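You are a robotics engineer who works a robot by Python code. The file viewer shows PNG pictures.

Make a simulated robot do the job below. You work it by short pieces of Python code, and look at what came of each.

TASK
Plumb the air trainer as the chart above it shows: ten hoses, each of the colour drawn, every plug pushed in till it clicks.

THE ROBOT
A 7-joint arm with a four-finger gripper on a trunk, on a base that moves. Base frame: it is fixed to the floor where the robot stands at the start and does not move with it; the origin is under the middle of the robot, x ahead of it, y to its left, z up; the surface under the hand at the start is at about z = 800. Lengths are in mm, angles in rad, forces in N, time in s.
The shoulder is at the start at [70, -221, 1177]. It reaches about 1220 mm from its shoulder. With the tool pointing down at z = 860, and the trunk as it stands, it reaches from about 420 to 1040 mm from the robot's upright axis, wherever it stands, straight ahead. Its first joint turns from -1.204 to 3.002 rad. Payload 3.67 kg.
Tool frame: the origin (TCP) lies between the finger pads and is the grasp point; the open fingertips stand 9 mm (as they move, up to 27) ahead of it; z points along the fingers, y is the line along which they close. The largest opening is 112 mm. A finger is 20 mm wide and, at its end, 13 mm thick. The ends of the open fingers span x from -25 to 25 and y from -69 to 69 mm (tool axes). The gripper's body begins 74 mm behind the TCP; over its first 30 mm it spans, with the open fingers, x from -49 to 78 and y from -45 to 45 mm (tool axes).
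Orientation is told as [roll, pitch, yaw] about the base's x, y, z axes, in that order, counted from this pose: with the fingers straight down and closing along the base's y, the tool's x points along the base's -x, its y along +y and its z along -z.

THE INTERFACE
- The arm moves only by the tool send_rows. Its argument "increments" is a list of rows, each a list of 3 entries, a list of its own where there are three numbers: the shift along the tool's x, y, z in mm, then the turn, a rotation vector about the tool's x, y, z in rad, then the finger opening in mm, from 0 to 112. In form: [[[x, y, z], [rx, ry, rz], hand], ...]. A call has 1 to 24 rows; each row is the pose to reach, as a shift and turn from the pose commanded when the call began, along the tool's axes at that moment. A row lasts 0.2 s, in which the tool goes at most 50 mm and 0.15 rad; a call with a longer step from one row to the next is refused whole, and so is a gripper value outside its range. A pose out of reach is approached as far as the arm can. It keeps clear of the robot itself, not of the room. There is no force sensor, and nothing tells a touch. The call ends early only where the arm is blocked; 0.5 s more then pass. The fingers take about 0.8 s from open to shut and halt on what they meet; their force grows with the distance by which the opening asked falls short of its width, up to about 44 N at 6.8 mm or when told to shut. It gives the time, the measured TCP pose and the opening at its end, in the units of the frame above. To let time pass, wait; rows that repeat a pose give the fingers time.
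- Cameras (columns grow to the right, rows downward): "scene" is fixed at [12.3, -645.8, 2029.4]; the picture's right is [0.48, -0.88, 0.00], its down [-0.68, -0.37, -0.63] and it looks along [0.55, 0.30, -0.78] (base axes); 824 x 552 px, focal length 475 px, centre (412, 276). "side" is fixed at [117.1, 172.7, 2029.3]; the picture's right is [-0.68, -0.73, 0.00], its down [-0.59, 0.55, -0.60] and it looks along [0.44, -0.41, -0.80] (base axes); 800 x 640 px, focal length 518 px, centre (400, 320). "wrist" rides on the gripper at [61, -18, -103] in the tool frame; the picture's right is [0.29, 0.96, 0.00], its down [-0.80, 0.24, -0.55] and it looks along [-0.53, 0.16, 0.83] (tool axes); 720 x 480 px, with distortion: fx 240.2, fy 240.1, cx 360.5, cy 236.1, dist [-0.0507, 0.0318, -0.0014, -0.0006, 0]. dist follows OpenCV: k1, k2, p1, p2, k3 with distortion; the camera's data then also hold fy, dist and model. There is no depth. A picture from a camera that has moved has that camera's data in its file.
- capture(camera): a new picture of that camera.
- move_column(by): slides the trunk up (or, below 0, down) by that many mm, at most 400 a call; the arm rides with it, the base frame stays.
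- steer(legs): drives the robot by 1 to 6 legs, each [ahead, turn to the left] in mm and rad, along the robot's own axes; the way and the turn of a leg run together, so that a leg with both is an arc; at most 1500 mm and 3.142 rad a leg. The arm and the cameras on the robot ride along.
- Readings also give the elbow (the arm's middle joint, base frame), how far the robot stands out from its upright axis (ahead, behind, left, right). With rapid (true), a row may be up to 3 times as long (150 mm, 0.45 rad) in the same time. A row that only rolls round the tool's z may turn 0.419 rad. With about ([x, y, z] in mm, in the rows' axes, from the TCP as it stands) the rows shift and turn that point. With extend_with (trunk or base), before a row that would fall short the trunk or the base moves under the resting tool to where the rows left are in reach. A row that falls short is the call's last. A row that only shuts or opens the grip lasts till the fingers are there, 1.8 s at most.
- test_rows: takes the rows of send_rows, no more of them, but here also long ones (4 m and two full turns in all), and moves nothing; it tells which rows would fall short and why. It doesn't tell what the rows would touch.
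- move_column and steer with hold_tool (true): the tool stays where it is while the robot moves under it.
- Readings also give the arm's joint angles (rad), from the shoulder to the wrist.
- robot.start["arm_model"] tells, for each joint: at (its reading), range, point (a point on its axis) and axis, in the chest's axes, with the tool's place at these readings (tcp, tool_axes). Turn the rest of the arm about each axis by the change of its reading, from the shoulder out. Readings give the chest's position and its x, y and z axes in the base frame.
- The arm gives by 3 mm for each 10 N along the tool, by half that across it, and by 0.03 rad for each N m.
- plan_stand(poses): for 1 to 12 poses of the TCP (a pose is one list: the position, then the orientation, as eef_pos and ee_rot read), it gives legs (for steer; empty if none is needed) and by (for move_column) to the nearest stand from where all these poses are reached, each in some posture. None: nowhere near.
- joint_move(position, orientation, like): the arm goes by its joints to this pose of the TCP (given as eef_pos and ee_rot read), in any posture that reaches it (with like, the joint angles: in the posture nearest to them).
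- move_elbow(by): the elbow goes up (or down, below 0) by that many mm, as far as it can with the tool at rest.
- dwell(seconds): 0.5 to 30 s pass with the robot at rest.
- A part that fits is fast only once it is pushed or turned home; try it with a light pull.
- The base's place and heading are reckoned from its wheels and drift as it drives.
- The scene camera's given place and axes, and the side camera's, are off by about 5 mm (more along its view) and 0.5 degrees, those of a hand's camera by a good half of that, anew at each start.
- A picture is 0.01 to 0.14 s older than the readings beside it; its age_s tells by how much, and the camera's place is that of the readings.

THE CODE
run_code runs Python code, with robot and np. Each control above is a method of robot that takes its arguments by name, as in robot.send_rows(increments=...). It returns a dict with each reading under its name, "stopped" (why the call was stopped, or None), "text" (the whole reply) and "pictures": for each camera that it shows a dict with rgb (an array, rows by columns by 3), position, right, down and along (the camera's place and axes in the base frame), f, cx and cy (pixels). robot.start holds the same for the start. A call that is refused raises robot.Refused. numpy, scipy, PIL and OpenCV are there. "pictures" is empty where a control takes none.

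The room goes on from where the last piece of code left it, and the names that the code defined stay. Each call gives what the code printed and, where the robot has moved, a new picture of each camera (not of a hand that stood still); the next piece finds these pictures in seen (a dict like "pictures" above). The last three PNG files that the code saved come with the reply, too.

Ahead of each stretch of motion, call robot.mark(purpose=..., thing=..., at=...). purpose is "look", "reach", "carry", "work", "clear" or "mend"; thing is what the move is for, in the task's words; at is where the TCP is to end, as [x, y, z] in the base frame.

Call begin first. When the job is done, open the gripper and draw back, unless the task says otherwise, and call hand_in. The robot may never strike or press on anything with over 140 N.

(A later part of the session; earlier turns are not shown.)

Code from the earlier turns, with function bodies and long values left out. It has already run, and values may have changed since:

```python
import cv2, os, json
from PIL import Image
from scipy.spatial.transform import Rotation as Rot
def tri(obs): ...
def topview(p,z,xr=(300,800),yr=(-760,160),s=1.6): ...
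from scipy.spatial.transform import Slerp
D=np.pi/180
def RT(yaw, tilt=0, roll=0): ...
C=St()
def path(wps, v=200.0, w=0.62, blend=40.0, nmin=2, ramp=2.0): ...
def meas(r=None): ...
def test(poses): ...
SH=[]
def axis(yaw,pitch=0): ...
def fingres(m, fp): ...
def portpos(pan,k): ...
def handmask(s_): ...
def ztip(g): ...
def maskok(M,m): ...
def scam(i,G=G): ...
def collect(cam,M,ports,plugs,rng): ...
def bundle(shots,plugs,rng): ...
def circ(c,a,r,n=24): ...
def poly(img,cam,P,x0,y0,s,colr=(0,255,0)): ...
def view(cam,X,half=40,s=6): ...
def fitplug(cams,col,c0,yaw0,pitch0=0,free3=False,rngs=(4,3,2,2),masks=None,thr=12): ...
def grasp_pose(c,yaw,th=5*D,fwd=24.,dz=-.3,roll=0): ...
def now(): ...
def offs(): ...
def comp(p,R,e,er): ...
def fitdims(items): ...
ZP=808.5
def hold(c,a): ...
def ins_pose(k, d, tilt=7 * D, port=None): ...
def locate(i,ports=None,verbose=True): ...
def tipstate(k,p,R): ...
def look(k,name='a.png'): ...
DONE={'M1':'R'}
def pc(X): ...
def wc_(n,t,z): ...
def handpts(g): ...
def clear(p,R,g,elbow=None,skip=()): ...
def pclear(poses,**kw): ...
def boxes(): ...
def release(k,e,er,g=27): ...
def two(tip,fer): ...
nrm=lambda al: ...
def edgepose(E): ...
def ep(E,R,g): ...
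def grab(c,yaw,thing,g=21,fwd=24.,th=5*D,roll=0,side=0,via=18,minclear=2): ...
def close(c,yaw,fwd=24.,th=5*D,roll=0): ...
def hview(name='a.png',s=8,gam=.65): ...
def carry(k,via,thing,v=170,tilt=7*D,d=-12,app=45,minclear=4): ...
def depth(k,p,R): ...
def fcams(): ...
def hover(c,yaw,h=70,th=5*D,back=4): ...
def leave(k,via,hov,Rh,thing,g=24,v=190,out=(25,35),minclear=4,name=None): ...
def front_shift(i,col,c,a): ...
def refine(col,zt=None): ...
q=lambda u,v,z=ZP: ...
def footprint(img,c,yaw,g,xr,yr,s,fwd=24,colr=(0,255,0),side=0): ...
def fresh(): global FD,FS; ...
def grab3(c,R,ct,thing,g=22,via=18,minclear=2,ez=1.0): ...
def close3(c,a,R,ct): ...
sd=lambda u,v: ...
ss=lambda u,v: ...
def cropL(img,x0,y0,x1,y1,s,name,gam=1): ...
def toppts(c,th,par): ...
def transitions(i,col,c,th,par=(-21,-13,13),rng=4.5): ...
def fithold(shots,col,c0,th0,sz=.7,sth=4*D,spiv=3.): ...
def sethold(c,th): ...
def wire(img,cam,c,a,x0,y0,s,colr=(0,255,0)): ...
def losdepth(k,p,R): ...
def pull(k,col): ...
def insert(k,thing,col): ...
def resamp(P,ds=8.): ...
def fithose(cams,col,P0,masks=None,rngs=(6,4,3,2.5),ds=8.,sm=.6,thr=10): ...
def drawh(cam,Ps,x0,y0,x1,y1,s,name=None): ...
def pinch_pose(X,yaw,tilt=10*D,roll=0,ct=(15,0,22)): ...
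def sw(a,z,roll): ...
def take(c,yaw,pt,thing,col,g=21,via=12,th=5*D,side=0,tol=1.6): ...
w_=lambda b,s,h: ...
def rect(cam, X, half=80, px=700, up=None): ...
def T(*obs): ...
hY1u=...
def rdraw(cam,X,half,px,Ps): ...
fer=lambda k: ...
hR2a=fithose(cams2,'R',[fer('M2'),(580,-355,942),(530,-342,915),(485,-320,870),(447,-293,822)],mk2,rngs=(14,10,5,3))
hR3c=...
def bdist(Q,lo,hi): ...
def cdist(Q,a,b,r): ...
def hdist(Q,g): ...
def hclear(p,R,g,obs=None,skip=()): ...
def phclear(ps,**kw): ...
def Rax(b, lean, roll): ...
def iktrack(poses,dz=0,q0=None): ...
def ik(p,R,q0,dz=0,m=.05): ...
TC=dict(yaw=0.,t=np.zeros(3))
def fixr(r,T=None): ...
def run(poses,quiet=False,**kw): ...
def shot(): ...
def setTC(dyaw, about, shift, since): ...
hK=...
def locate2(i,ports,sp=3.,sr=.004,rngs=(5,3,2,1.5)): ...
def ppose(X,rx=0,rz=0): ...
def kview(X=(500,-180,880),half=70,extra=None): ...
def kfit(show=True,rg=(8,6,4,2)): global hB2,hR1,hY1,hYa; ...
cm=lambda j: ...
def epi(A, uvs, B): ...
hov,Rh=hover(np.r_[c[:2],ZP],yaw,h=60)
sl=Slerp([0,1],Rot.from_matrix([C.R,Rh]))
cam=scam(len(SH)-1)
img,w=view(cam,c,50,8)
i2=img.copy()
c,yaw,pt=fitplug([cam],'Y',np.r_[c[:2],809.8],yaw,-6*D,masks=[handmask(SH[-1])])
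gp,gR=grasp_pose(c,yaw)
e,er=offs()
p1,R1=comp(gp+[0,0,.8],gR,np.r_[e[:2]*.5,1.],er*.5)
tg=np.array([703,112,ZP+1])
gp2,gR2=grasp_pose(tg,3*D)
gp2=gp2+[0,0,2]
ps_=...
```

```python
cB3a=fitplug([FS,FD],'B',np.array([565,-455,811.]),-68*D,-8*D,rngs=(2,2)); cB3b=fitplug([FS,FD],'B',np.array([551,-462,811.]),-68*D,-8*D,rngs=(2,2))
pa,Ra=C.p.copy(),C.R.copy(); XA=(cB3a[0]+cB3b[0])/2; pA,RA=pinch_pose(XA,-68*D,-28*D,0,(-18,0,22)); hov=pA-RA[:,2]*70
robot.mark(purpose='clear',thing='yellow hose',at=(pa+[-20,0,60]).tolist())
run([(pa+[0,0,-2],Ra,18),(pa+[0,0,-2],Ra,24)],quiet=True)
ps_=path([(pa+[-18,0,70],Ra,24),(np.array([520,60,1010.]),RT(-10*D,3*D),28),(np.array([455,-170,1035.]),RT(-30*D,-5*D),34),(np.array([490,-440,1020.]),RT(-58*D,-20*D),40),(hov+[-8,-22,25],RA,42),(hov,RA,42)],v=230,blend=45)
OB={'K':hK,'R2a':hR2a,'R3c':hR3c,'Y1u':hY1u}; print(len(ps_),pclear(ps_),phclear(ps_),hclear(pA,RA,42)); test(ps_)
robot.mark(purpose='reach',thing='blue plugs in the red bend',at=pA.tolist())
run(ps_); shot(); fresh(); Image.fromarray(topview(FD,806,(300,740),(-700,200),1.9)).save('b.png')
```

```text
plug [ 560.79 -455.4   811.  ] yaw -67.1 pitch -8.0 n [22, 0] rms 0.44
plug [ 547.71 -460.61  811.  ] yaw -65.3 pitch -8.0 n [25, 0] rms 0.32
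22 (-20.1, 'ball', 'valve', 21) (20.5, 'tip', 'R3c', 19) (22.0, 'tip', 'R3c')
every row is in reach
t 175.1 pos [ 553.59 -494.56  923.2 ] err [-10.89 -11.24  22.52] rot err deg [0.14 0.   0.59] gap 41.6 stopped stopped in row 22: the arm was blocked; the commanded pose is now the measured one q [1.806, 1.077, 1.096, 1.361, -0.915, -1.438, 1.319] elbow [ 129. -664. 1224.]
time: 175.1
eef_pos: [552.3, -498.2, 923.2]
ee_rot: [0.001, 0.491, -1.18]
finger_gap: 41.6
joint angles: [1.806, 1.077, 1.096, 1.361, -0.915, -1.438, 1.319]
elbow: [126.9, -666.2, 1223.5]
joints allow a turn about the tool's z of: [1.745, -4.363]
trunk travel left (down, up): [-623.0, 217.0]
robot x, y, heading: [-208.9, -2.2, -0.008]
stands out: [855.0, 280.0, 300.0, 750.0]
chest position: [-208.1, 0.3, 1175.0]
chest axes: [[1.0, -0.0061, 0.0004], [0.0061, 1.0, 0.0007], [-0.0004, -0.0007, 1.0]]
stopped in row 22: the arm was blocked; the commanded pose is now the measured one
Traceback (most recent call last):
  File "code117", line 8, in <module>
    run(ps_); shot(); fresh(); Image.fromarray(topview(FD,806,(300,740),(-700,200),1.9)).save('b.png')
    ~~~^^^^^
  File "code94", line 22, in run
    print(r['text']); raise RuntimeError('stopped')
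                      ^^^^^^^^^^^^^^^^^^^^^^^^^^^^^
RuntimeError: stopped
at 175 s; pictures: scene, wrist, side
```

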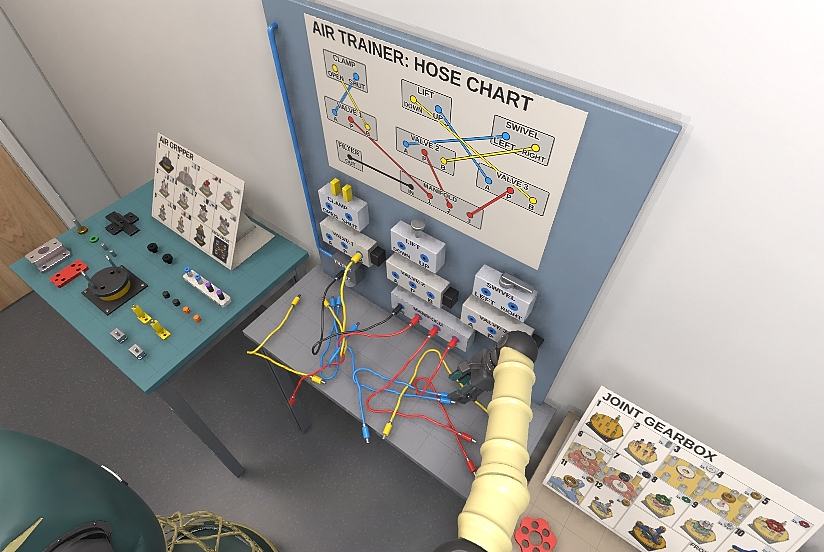

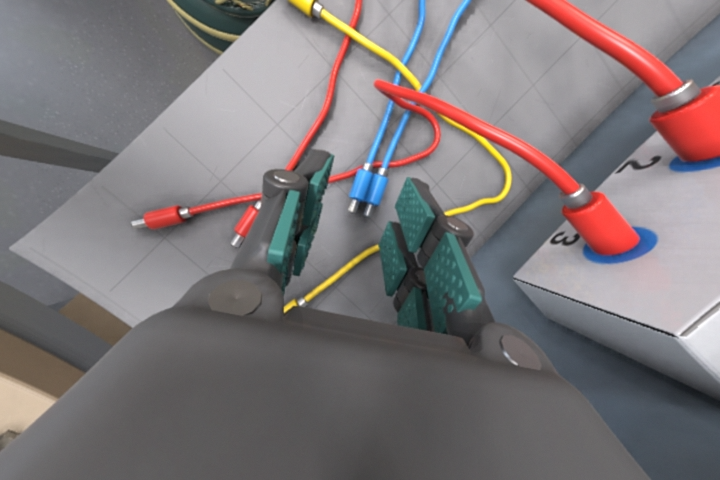

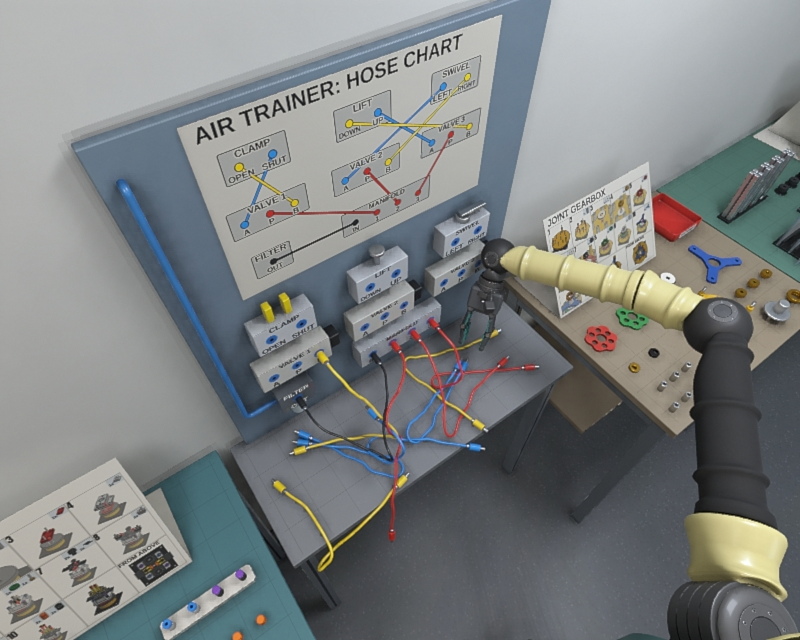

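```python
p,R=meas(); C.p,C.R,C.g=p.copy(),R.copy(),42; shot(); fresh(); print(clear(p,R,42))
_run0=run
def run(poses,quiet=False,minclear=2.5,skip=(),**kw):
    c0=clear(C.p,C.R,C.g,skip=skip)[0]; cl=pclear(poses,skip=skip)
    if cl[0]<min(minclear,c0-.5): raise RuntimeError('too close: %s'%(cl,))
    return _run0(poses,quiet=quiet,**kw)
st=robot.start['pictures']
Image.fromarray(np.vstack([np.hstack([cv2.resize(a_[250:400,420:580],None,fx=5,fy=5,interpolation=cv2.INTER_CUBIC) for a_ in(st['scene']['rgb'],FS['rgb'])]),np.hstack([cv2.resize(a_[180:330,390:550],None,fx=5,fy=5,interpolation=cv2.INTER_CUBIC) for a_ in(st['side']['rgb'],FD['rgb'])])])).save('a.png')
Image.fromarray(topview(FD,806,(300,740),(-700,200),1.9)).save('b.png')
for k in('M1','M2','M3','IN','OUT','1B'): print(k,clear(*ins_pose(k,19,7*D),6,skip=('plug'+k,)))
```

```text
(-10.3, 'ball', 'valve')
M1 (1.1, 'bulge', 'valve')
M2 (1.1, 'bulge', 'valve')
M3 (1.1, 'bulge', 'valve')
IN (1.1, 'bulge', 'valve')
OUT (1.1, 'bulge', 'valve')
1B (1.1, 'bulge', 'top')
at 175 s; pictures: a.png, b.png
```

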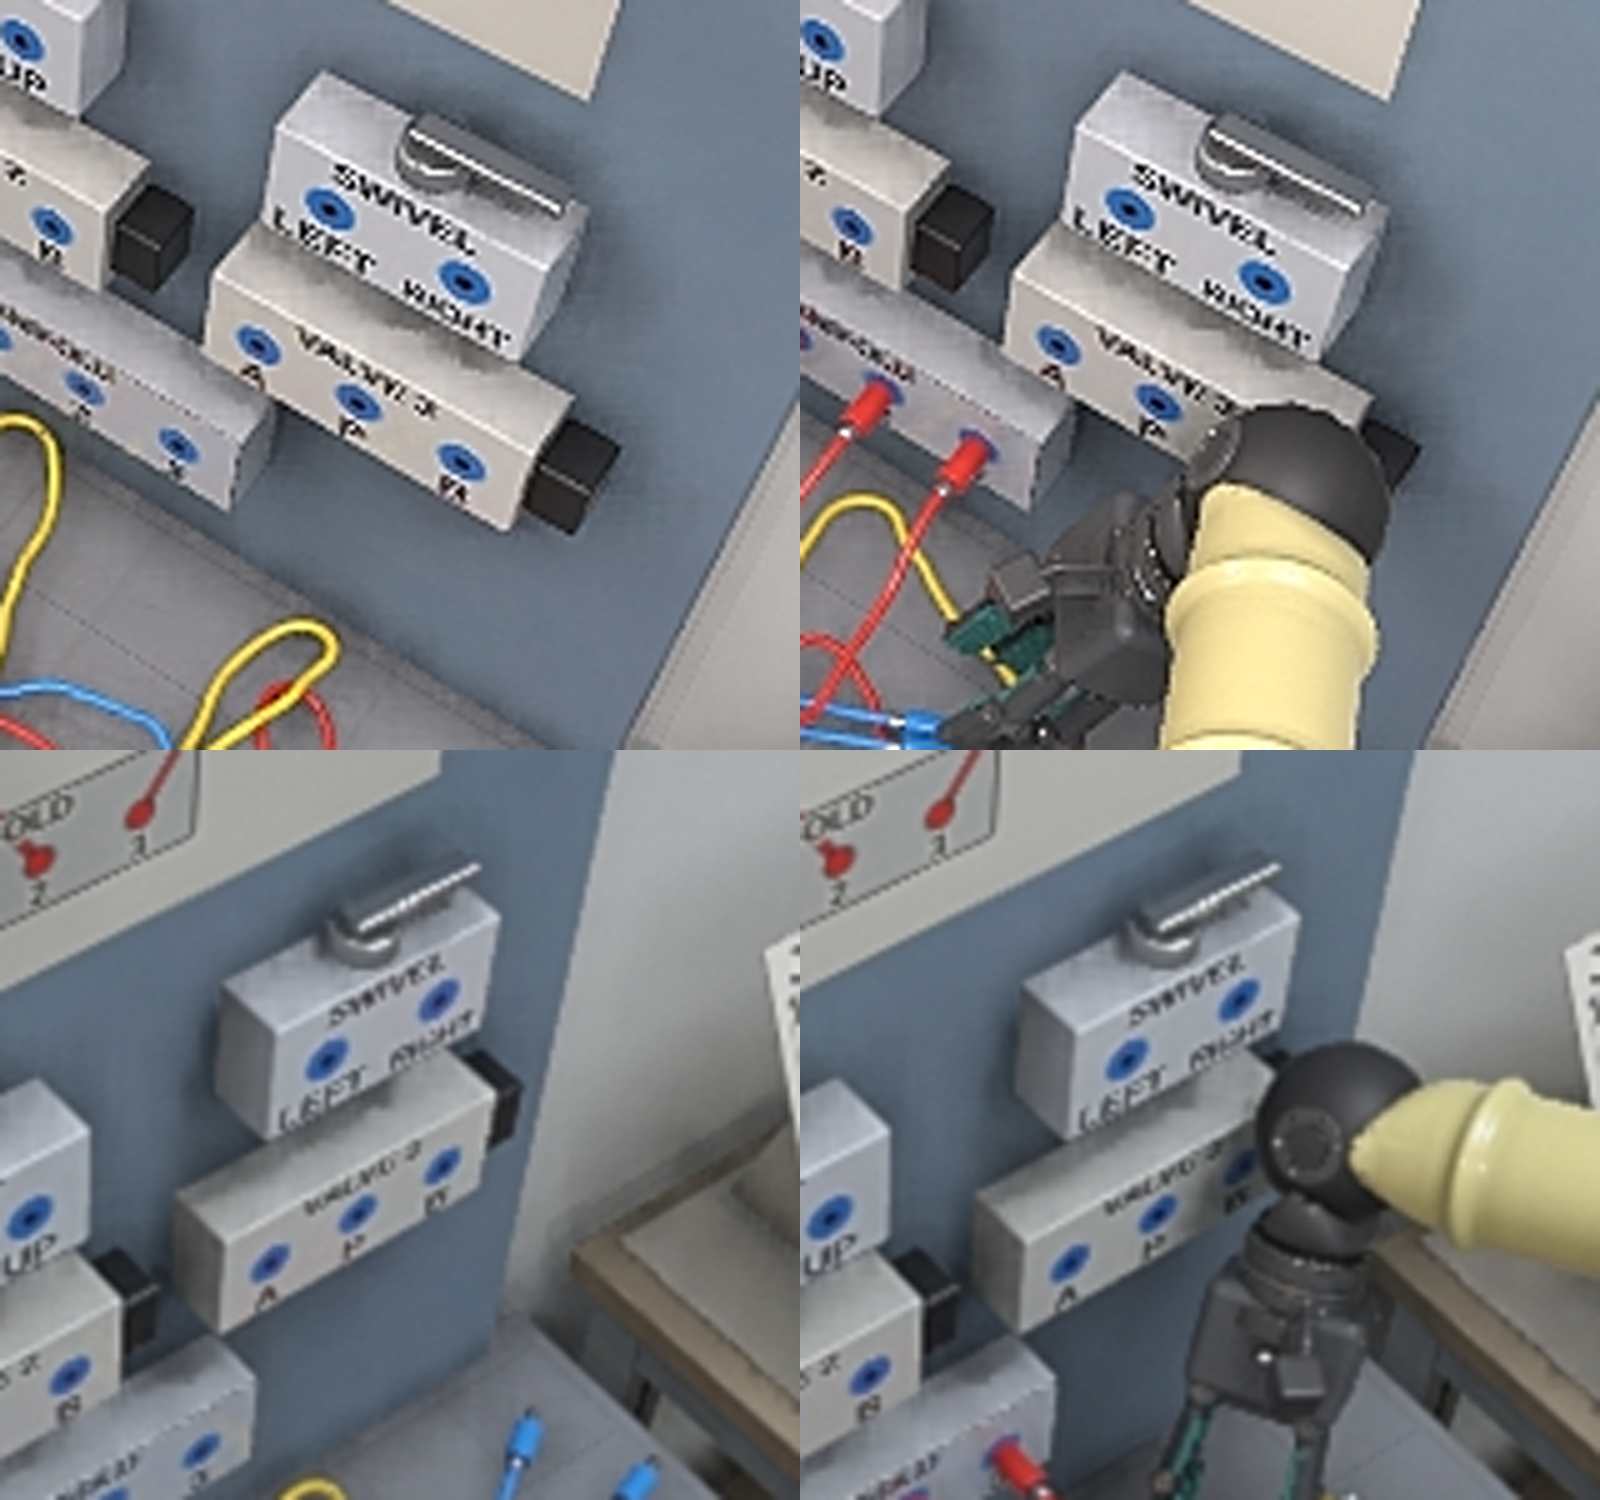

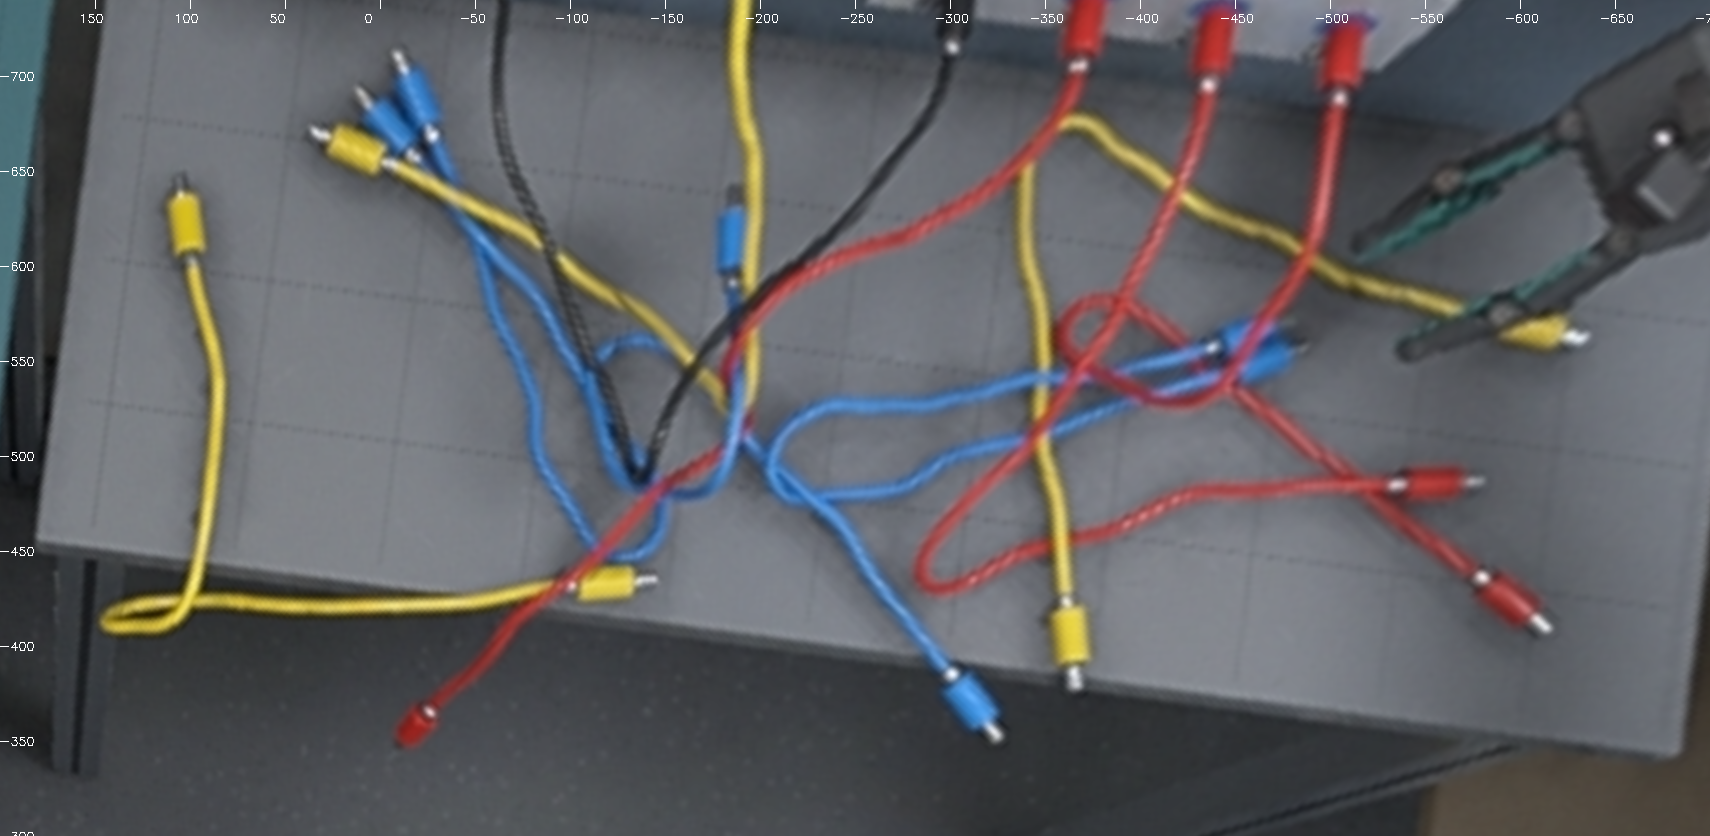

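```python
MINC=[3.]
def run(poses,quiet=False,**kw):
    sk=tuple('plug'+k for k in DONE); c0=clear(C.p,C.R,C.g,skip=sk)[0]; cl=pclear(poses,skip=sk)
    if cl[0]<min(MINC[0],c0-.5): raise RuntimeError('too close: %s'%(cl,))
    return _run0(poses,quiet=quiet,**kw)
_insert0=insert
def insert(k,thing,col):
    MINC[0]=0.
    try: return _insert0(k,thing,col)
    finally: MINC[0]=3.
i=len(SH)-1; cam=scam(i); M=handmask(SH[i])
fa=tri([(cam,(383,170)),(FS,(440,396))])[0] 
cB3a=fitplug([cam,FS],'B',cB3a[0],cB3a[1],-8*D,rngs=(3,2,2),masks=[M,None]); cB3b=fitplug([cam,FS],'B',cB3b[0],cB3b[1],-8*D,rngs=(3,2,2),masks=[M,None])
hR3c=fithose([cam,FS,FD],'R',np.vstack([hR3c[:-4]+np.linspace(0,1,len(hR3c)-4)[:,None]*[0,12,0],[(548,-375,822),(568,-367,808),(583,-378,804),(578,-402,804),(560,-425,804),(535,-450,804)]]),[M,None,None],rngs=(10,6,4,3)); OB['R3c']=hR3c
hR2a=fithose([cam,FS,FD],'R',hR2a,[M,None,None],rngs=(12,8,4,3)); OB['R2a']=hR2a
print(np.round(hR3c[::3]).astype(int).tolist()); print(np.round(hR2a[::3]).astype(int).tolist())
XA=(cB3a[0]+cB3b[0])/2; pA,RA=pinch_pose(XA,-82*D,-24*D,0,(-18,0,21.5)); print(XA,clear(pA,RA,46),hclear(pA,RA,46),min((pA+RA@[x,0,ztip(46)])[2] for x in(-25,25)),min((pA+RA@[x,0,ztip(30)])[2] for x in(-25,25)))
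img=topview(cam,810,(470,620),(-520,-370),6)
for xs in((5,25),(-25,-5)):
    for sg in(1,-1):
        P=np.array([pA+RA@[x,sg*y,26] for x,y in((xs[0],22),(xs[1],22),(xs[1],35),(xs[0],35))]); cv2.polylines(img,[np.round(np.stack([(-370-P[:,1])*6,(620-P[:,0])*6],1)).astype(np.int32)],True,(0,255,0),1)
Image.fromarray(img).save('a.png')
```

```text
plug [ 560.64 -452.07  811.  ] yaw -70.1 pitch -8.0 n [19, 18] rms 0.75
plug [ 546.16 -458.37  811.01] yaw -70.2 pitch -8.0 n [26, 23] rms 0.70
hose R N 45 seen [43, 44, 39] len 350
hose R N 32 seen [9, 31, 29] len 243
[[621, -423, 951], [596, -422, 947], [573, -422, 938], [553, -420, 925], [537, -415, 908], [522, -411, 888], [511, -403, 869], [515, -392, 849], [529, -382, 830], [545, -369, 817], [567, -365, 813], [580, -379, 810], [574, -400, 809], [561, -420, 811], [544, -437, 814]]
[[628, -364, 950], [604, -361, 945], [582, -355, 937], [562, -348, 927], [543, -342, 913], [524, -335, 898], [508, -327, 884], [495, -322, 874], [484, -314, 863], [470, -298, 848], [452, -284, 832]]
[ 553.4  -455.22  811.  ] (23.7, 'ball', 'valve') (1.4, 'tip', 'R3c') 803.6856111375665 803.1327370024406
at 175 s; pictures: a.png
```

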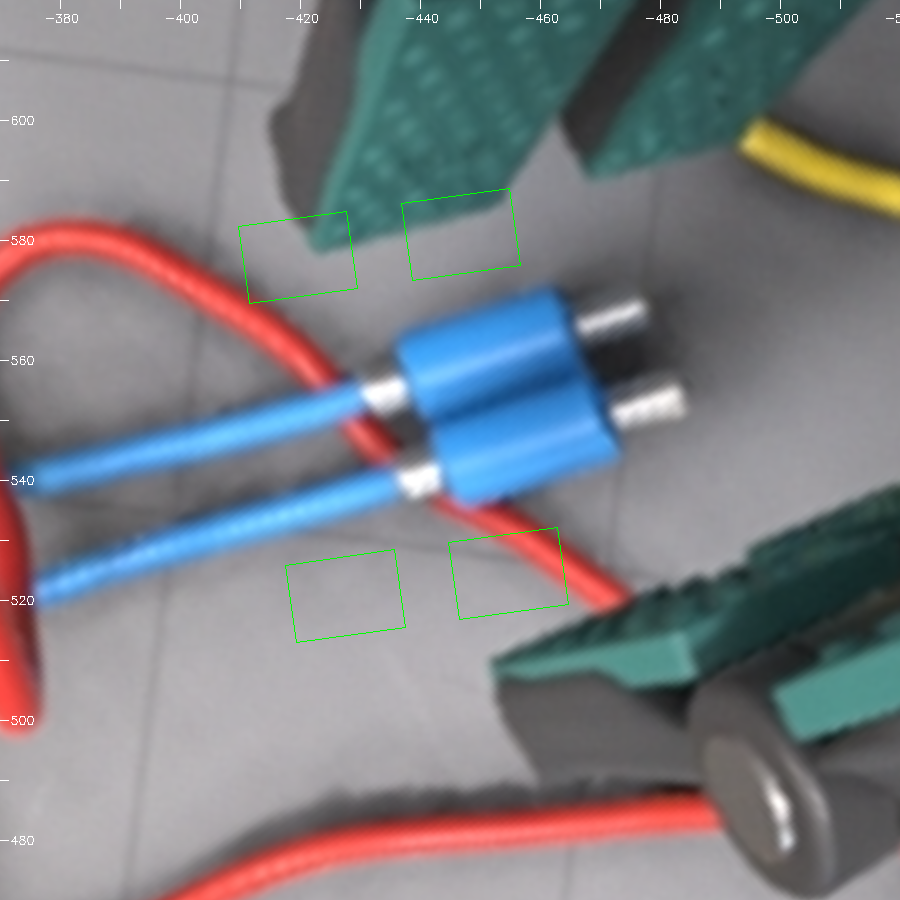

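```python
RA=RT(-80*D,-22*D); pA=XA-RA@[-25.5,0,23]; pA[2]+=807.3-(pA+RA@[-25,0,ztip(31)])[2]
e,er=offs(); hov=pA-RA[:,2]*45+[-3,-4,0]
ps_=path([(C.p+[-32,6,-6],RT(-76*D,-24*D),44),(hov,RA,44),(pA+[0,0,.5],RA,43)],v=90,blend=15); print(len(ps_),[clear(*q_)[0] for q_ in ps_],phclear(ps_[:-2]),hclear(pA,RA,43))
robot.mark(purpose='reach',thing='blue plugs in the red bend',at=pA.tolist())
run(ps_); shot(); cam=scam(len(SH)-1); p,R=now(); print(p-pA,(XA-p)@R)
img,w=view(cam,XA,70,6); i2=img.copy()
for c_ in(cB3a,cB3b): wire(img,cam,c_[0],axis(c_[1],c_[2]),*w)
Image.fromarray(np.hstack([img,i2])).save('a.png')
```

```text
9 [0.4, 23.9, 36.4, 32.1, 26.5, 23.7, 24.0, 24.9, 25.3] (18.5, 'tip', 'R3c', 6) (0.3, 'tip', 'R3c')
t 177.3 pos [ 552.37 -439.96  839.1 ] err [ 1.58  0.46 -3.1 ] rot err deg [-0.08  0.15  0.25] gap 43.7 stopped None q [1.763, 1.065, 1.028, 1.51, -1.037, -1.155, 1.63] elbow [ 136. -658. 1214.]
[ 1.3  -0.33 -2.43] [-23.99  -1.18  20.81]
at 177 s; pictures: scene, wrist, side, a.png
```

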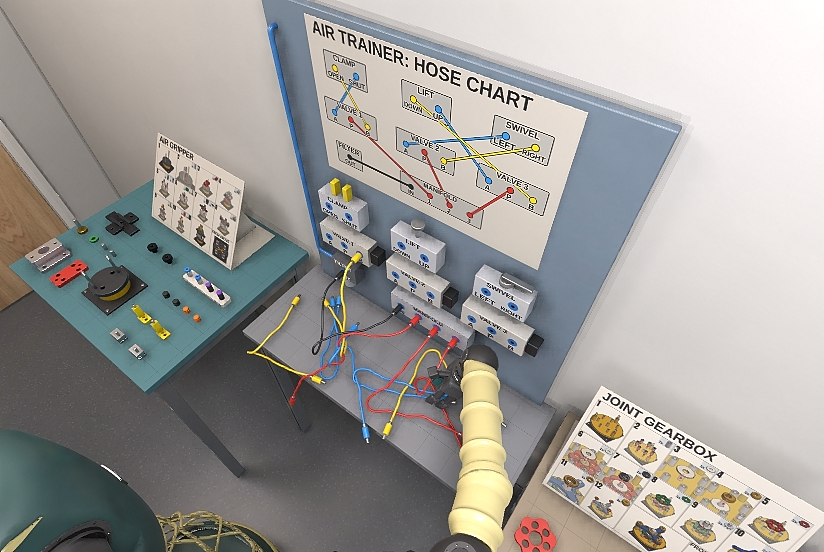

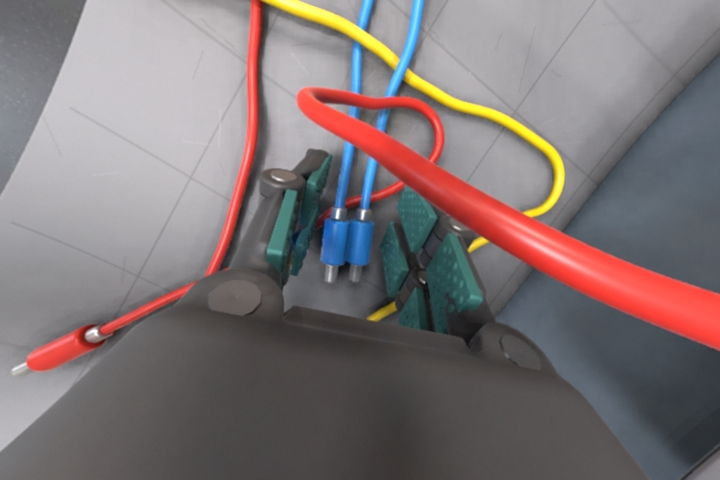

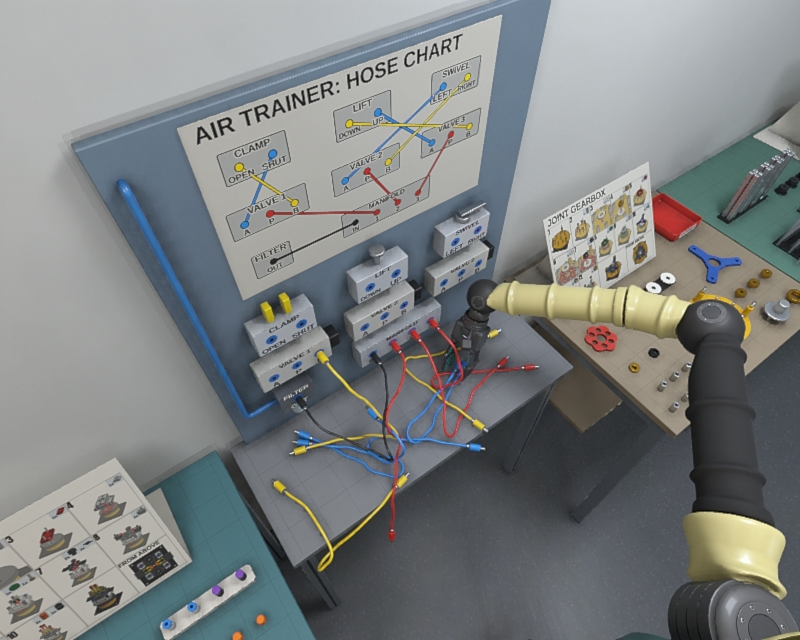

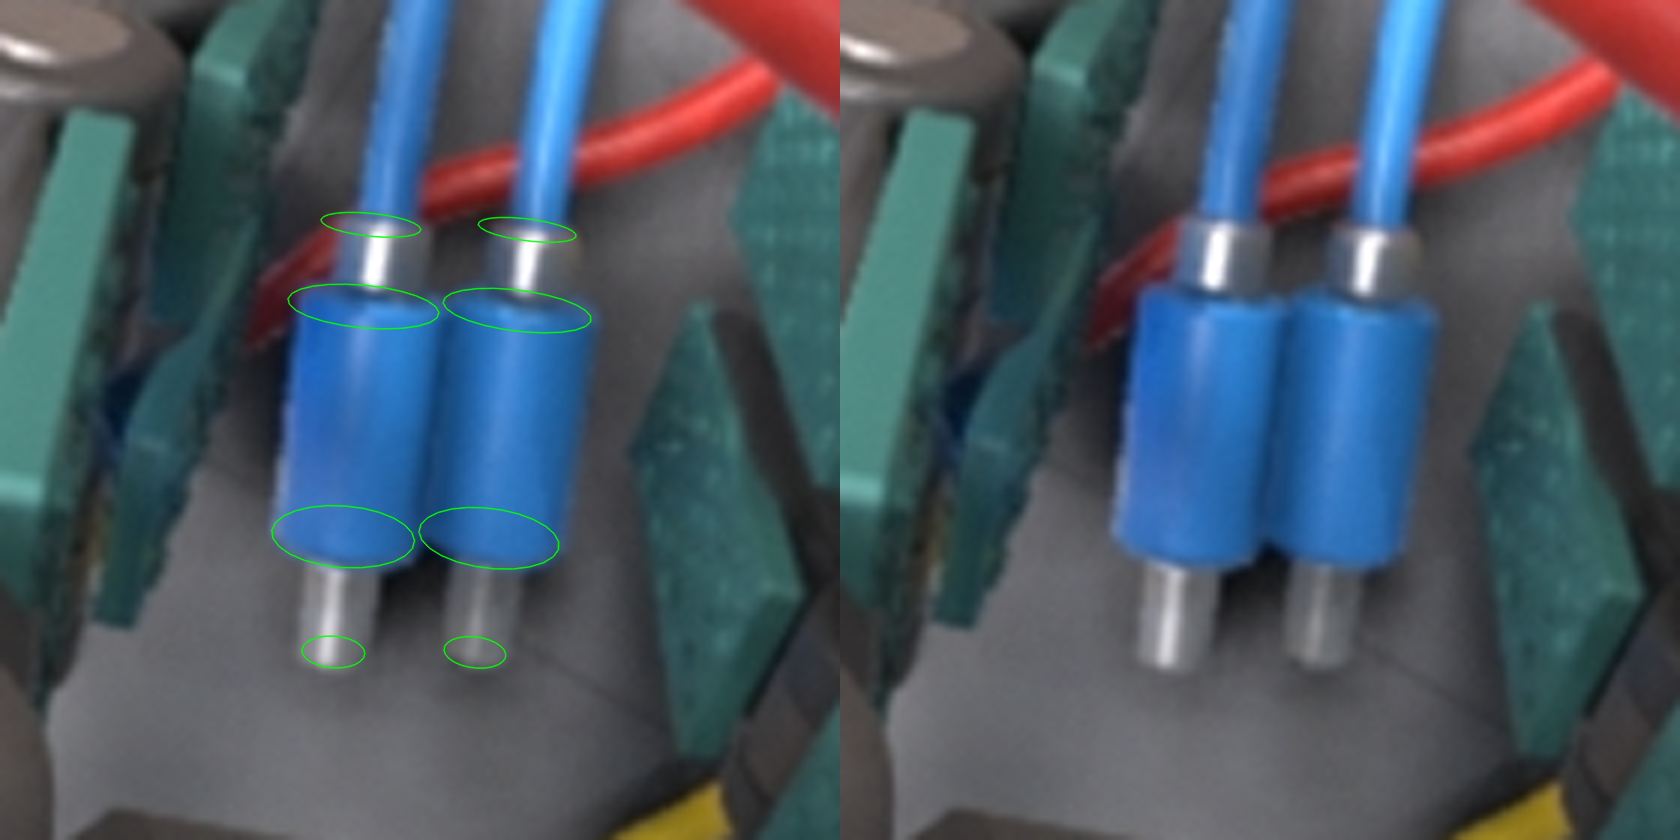

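```python
p1=C.p+[-1,0,1.6]; run([(p1,RA,36),(p1,RA,26)]); shot(); assert 27<C.last['finger_gap']<34
ctA=RA.T@(XA-C.p); f_=lambda X,y:(np.array(X,float)-RT(y*D,-22*D)@ctA,RT(y*D,-22*D),26)
ps_=path([f_((551,-458,828),-81),f_((520,-462,836),-88),f_((492,-455,830),-96),f_((486,-450,816),-98)],v=80,blend=12); print(phclear(ps_))
robot.mark(purpose='carry',thing='blue plugs out of the red bend',at=ps_[-1][0].tolist())
run(ps_); shot(); fresh(); Image.fromarray(topview(FD,806,(330,720),(-700,-100),2.6)).save('b.png')
```

```text
t 179.0 pos [ 551.57 -441.07  842.8 ] err [ 1.78 -0.65 -1.  ] rot err deg [-0.05  0.26  0.35] gap 30.7 stopped None q [1.766, 1.065, 1.028, 1.511, -1.035, -1.161, 1.628] elbow [ 137. -659. 1213.]
(1.8, 'tip', 'R3c', 0)
t 181.1 pos [ 487.75 -434.92  846.  ] err [ 0.61 -0.11 -2.79] rot err deg [0.27 0.28 0.27] gap 30.3 stopped None q [1.841, 1.227, 0.988, 1.756, -1.175, -1.031, 2.046] elbow [  63. -699. 1214.]
at 181 s; pictures: scene, wrist, side, b.png
```

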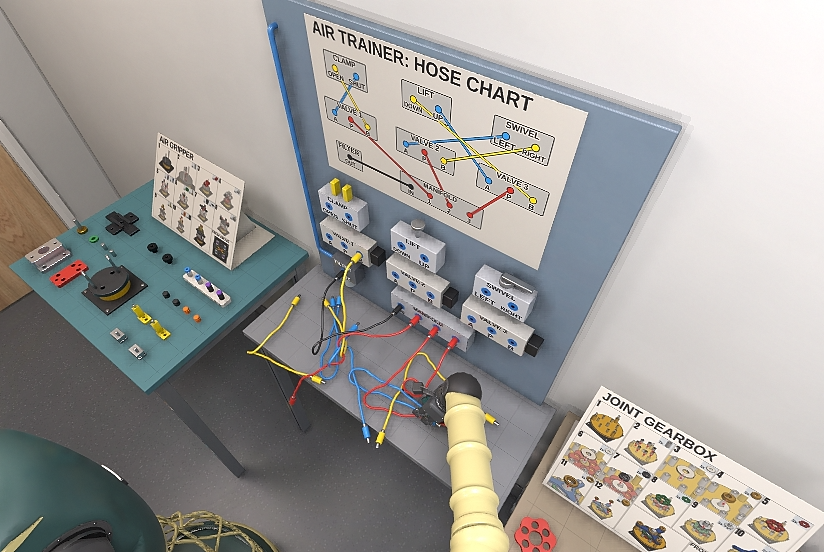

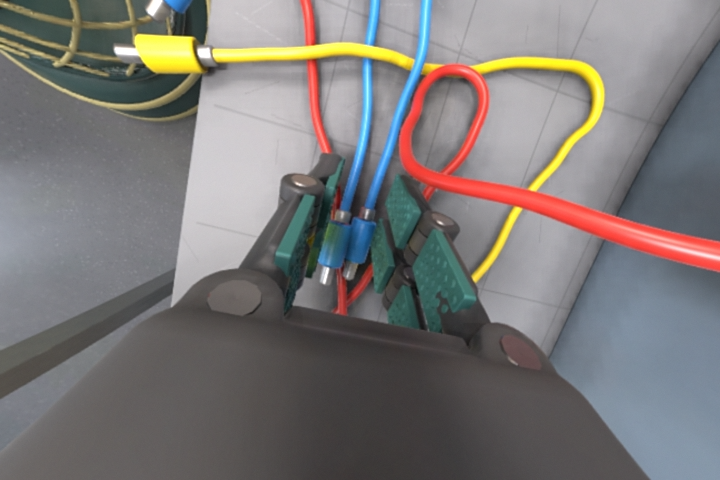

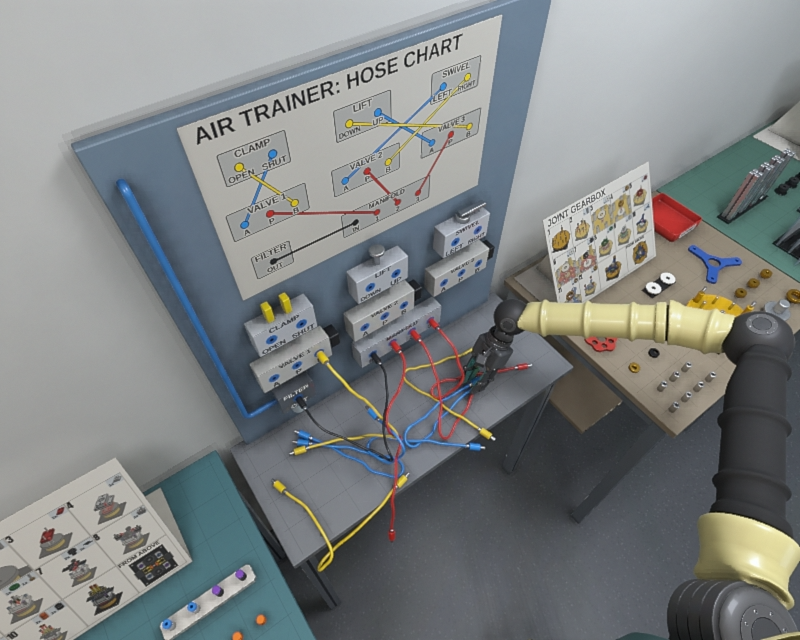

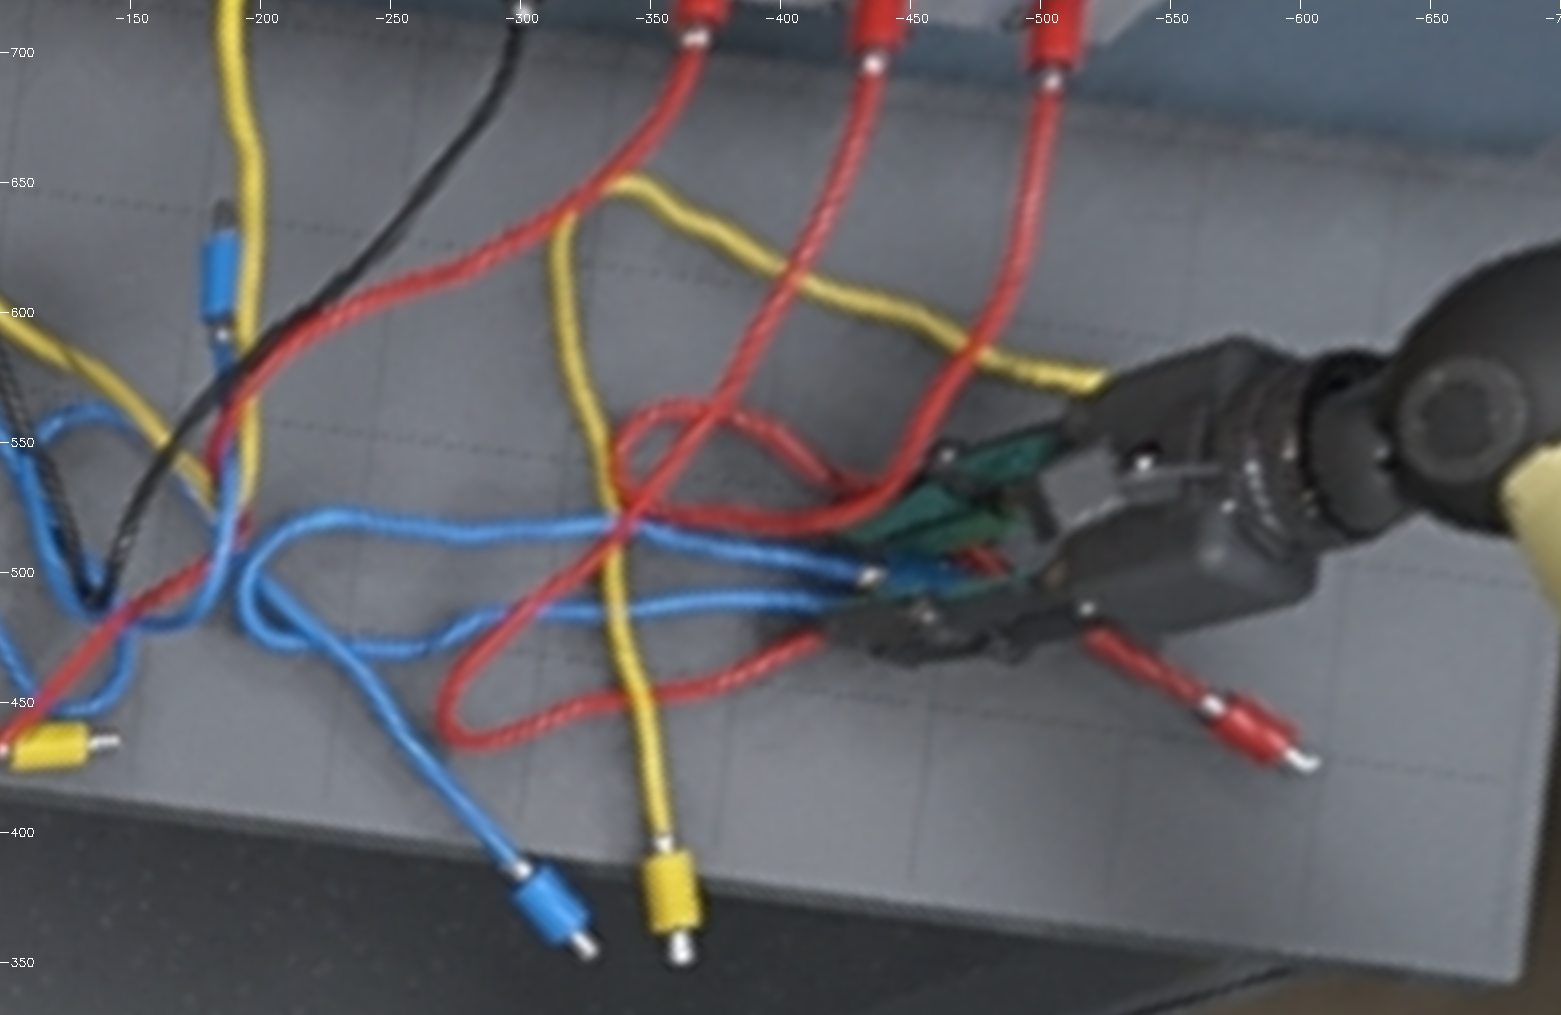

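```python
cY,yY,pY=fitplug([scam(len(SH)-1),FS,FD],'Y',np.array([377,-358,803.]),-171*D,-10*D,free3=True,rngs=(6,4,3,2),masks=[handmask(SH[-1]),None,None])
p1,R1,_=f_((497,-447,814),-96)
run(path([(p1,R1,26)],v=50),quiet=True)
robot.mark(purpose='clear',thing='blue plugs',at=(p1-R1[:,2]*45).tolist())
run([(p1+[0,0,1],R1,41)],quiet=True)
RY=RT(yY+np.pi,0); pYg=cY-RY@[-21,0,22]
ps_=path([(p1-R1[:,2]*40+[-6,0,0],R1,41),(np.array([400,-425,900.]),RT(-55*D,-10*D),32),(pYg+[0,0,48],RY,24)],v=150,w=.68,blend=25); print(len(ps_),phclear(ps_[2:]),pclear(ps_)); test(ps_+[(pYg,RY,24)])
robot.mark(purpose='reach',thing='yellow plug across the red hose',at=pYg.tolist())
run(ps_); shot(); fresh(); cam=scam(len(SH)-1)
cY,yY,pY=fitplug([cam,FS,FD],'Y',cY,yY,pY,free3=True,masks=[handmask(SH[-1]),None,None])
img,w=view(cam,cY,50,8); wire(img,cam,cY,axis(yY,pY),*w); Image.fromarray(img).save('a.png')
Image.fromarray(topview(FD,806,(330,720),(-700,-100),2.6)).save('b.png')
```

```text
plug [ 377.14 -357.77  808.12] yaw -168.6 pitch -0.7 n [24, 26, 26] rms 0.28
17 (4.7, 'tip', 'R3c', 0) (80.0, 'body', 'plugM3', 0)
every row is in reach
t 186.8 pos [ 357.06 -362.94  877.3 ] err [ 0.51 -1.03 -0.82] rot err deg [0.09 0.13 0.1 ] gap 24.4 stopped None q [1.969, 1.25, 0.951, 2.196, -1.607, -1.307, 0.71] elbow [  45. -704. 1227.]
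plug [ 377.26 -356.28  807.47] yaw -169.6 pitch 2.3 n [17, 0, 20] rms 0.42
at 187 s; pictures: scene, wrist, side, a.png, b.png
```

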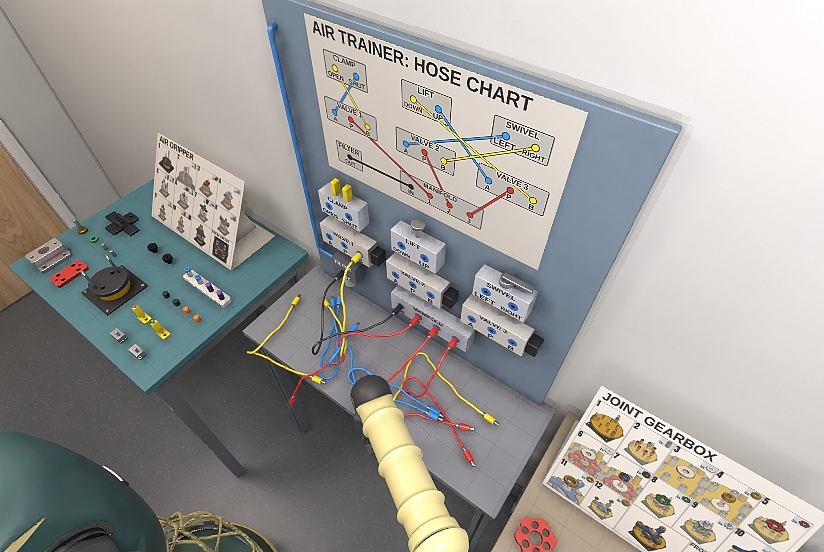

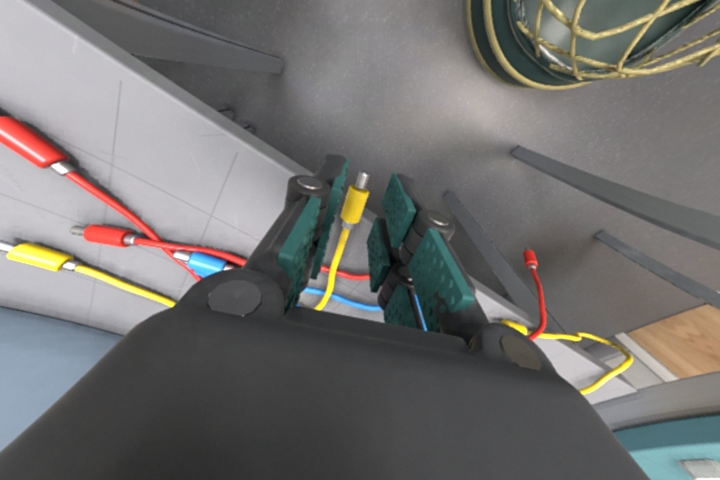

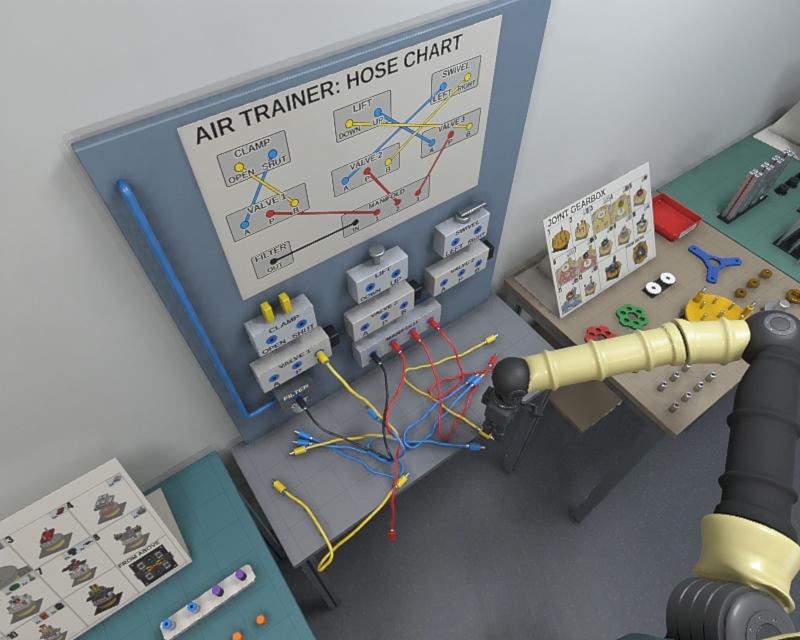

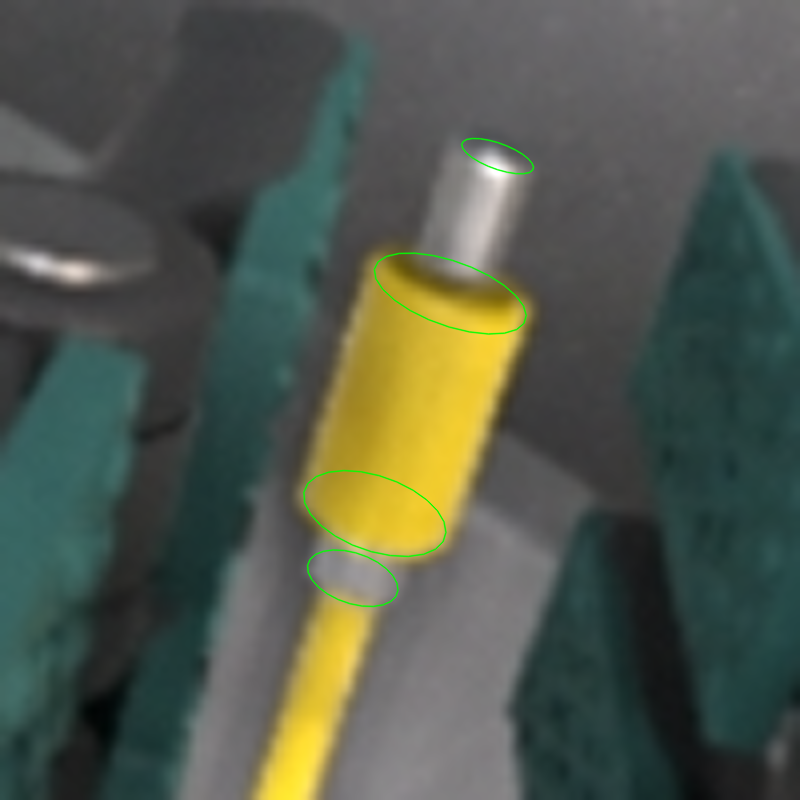

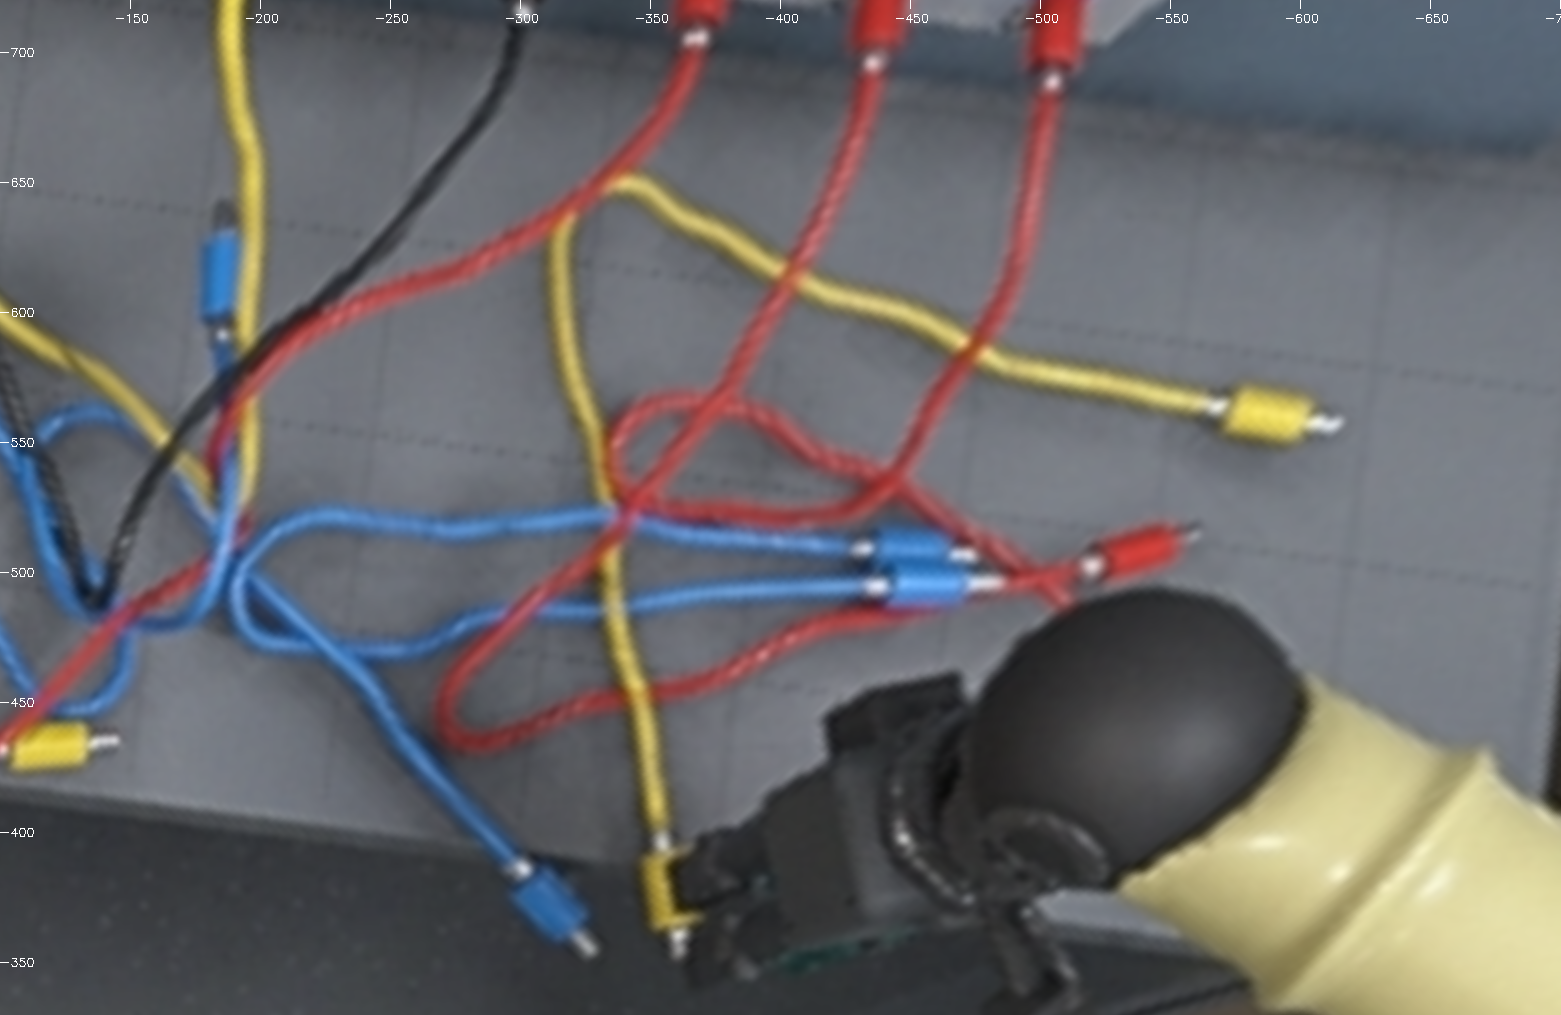

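```python
import inspect
print(list(OB.keys()), TC, pYg, cY, yY/D, RY, C.p, C.g)
fresh(); shot()
Image.fromarray(np.vstack([topview(FS,806,(330,760),(-760,160),1.6),topview(FD,806,(330,760),(-760,160),1.6)])).save('a.png')
Image.fromarray(SH[-1]['pic']['rgb']).resize((1440,960),Image.BICUBIC).save('b.png')
```

```text
['K', 'R2a', 'R3c', 'Y1u'] {'yaw': 0.004, 't': array([-0.7 ,  1.43,  0.  ])} [ 356.55 -361.91  830.12] [ 377.26 -356.28  807.47] -169.57151840303317 [[-0.98 -0.2   0.  ]
 [-0.2   0.98  0.  ]
 [ 0.    0.   -1.  ]] [ 356.55 -361.91  878.12] 24.0
at 187 s; pictures: a.png, b.png
```

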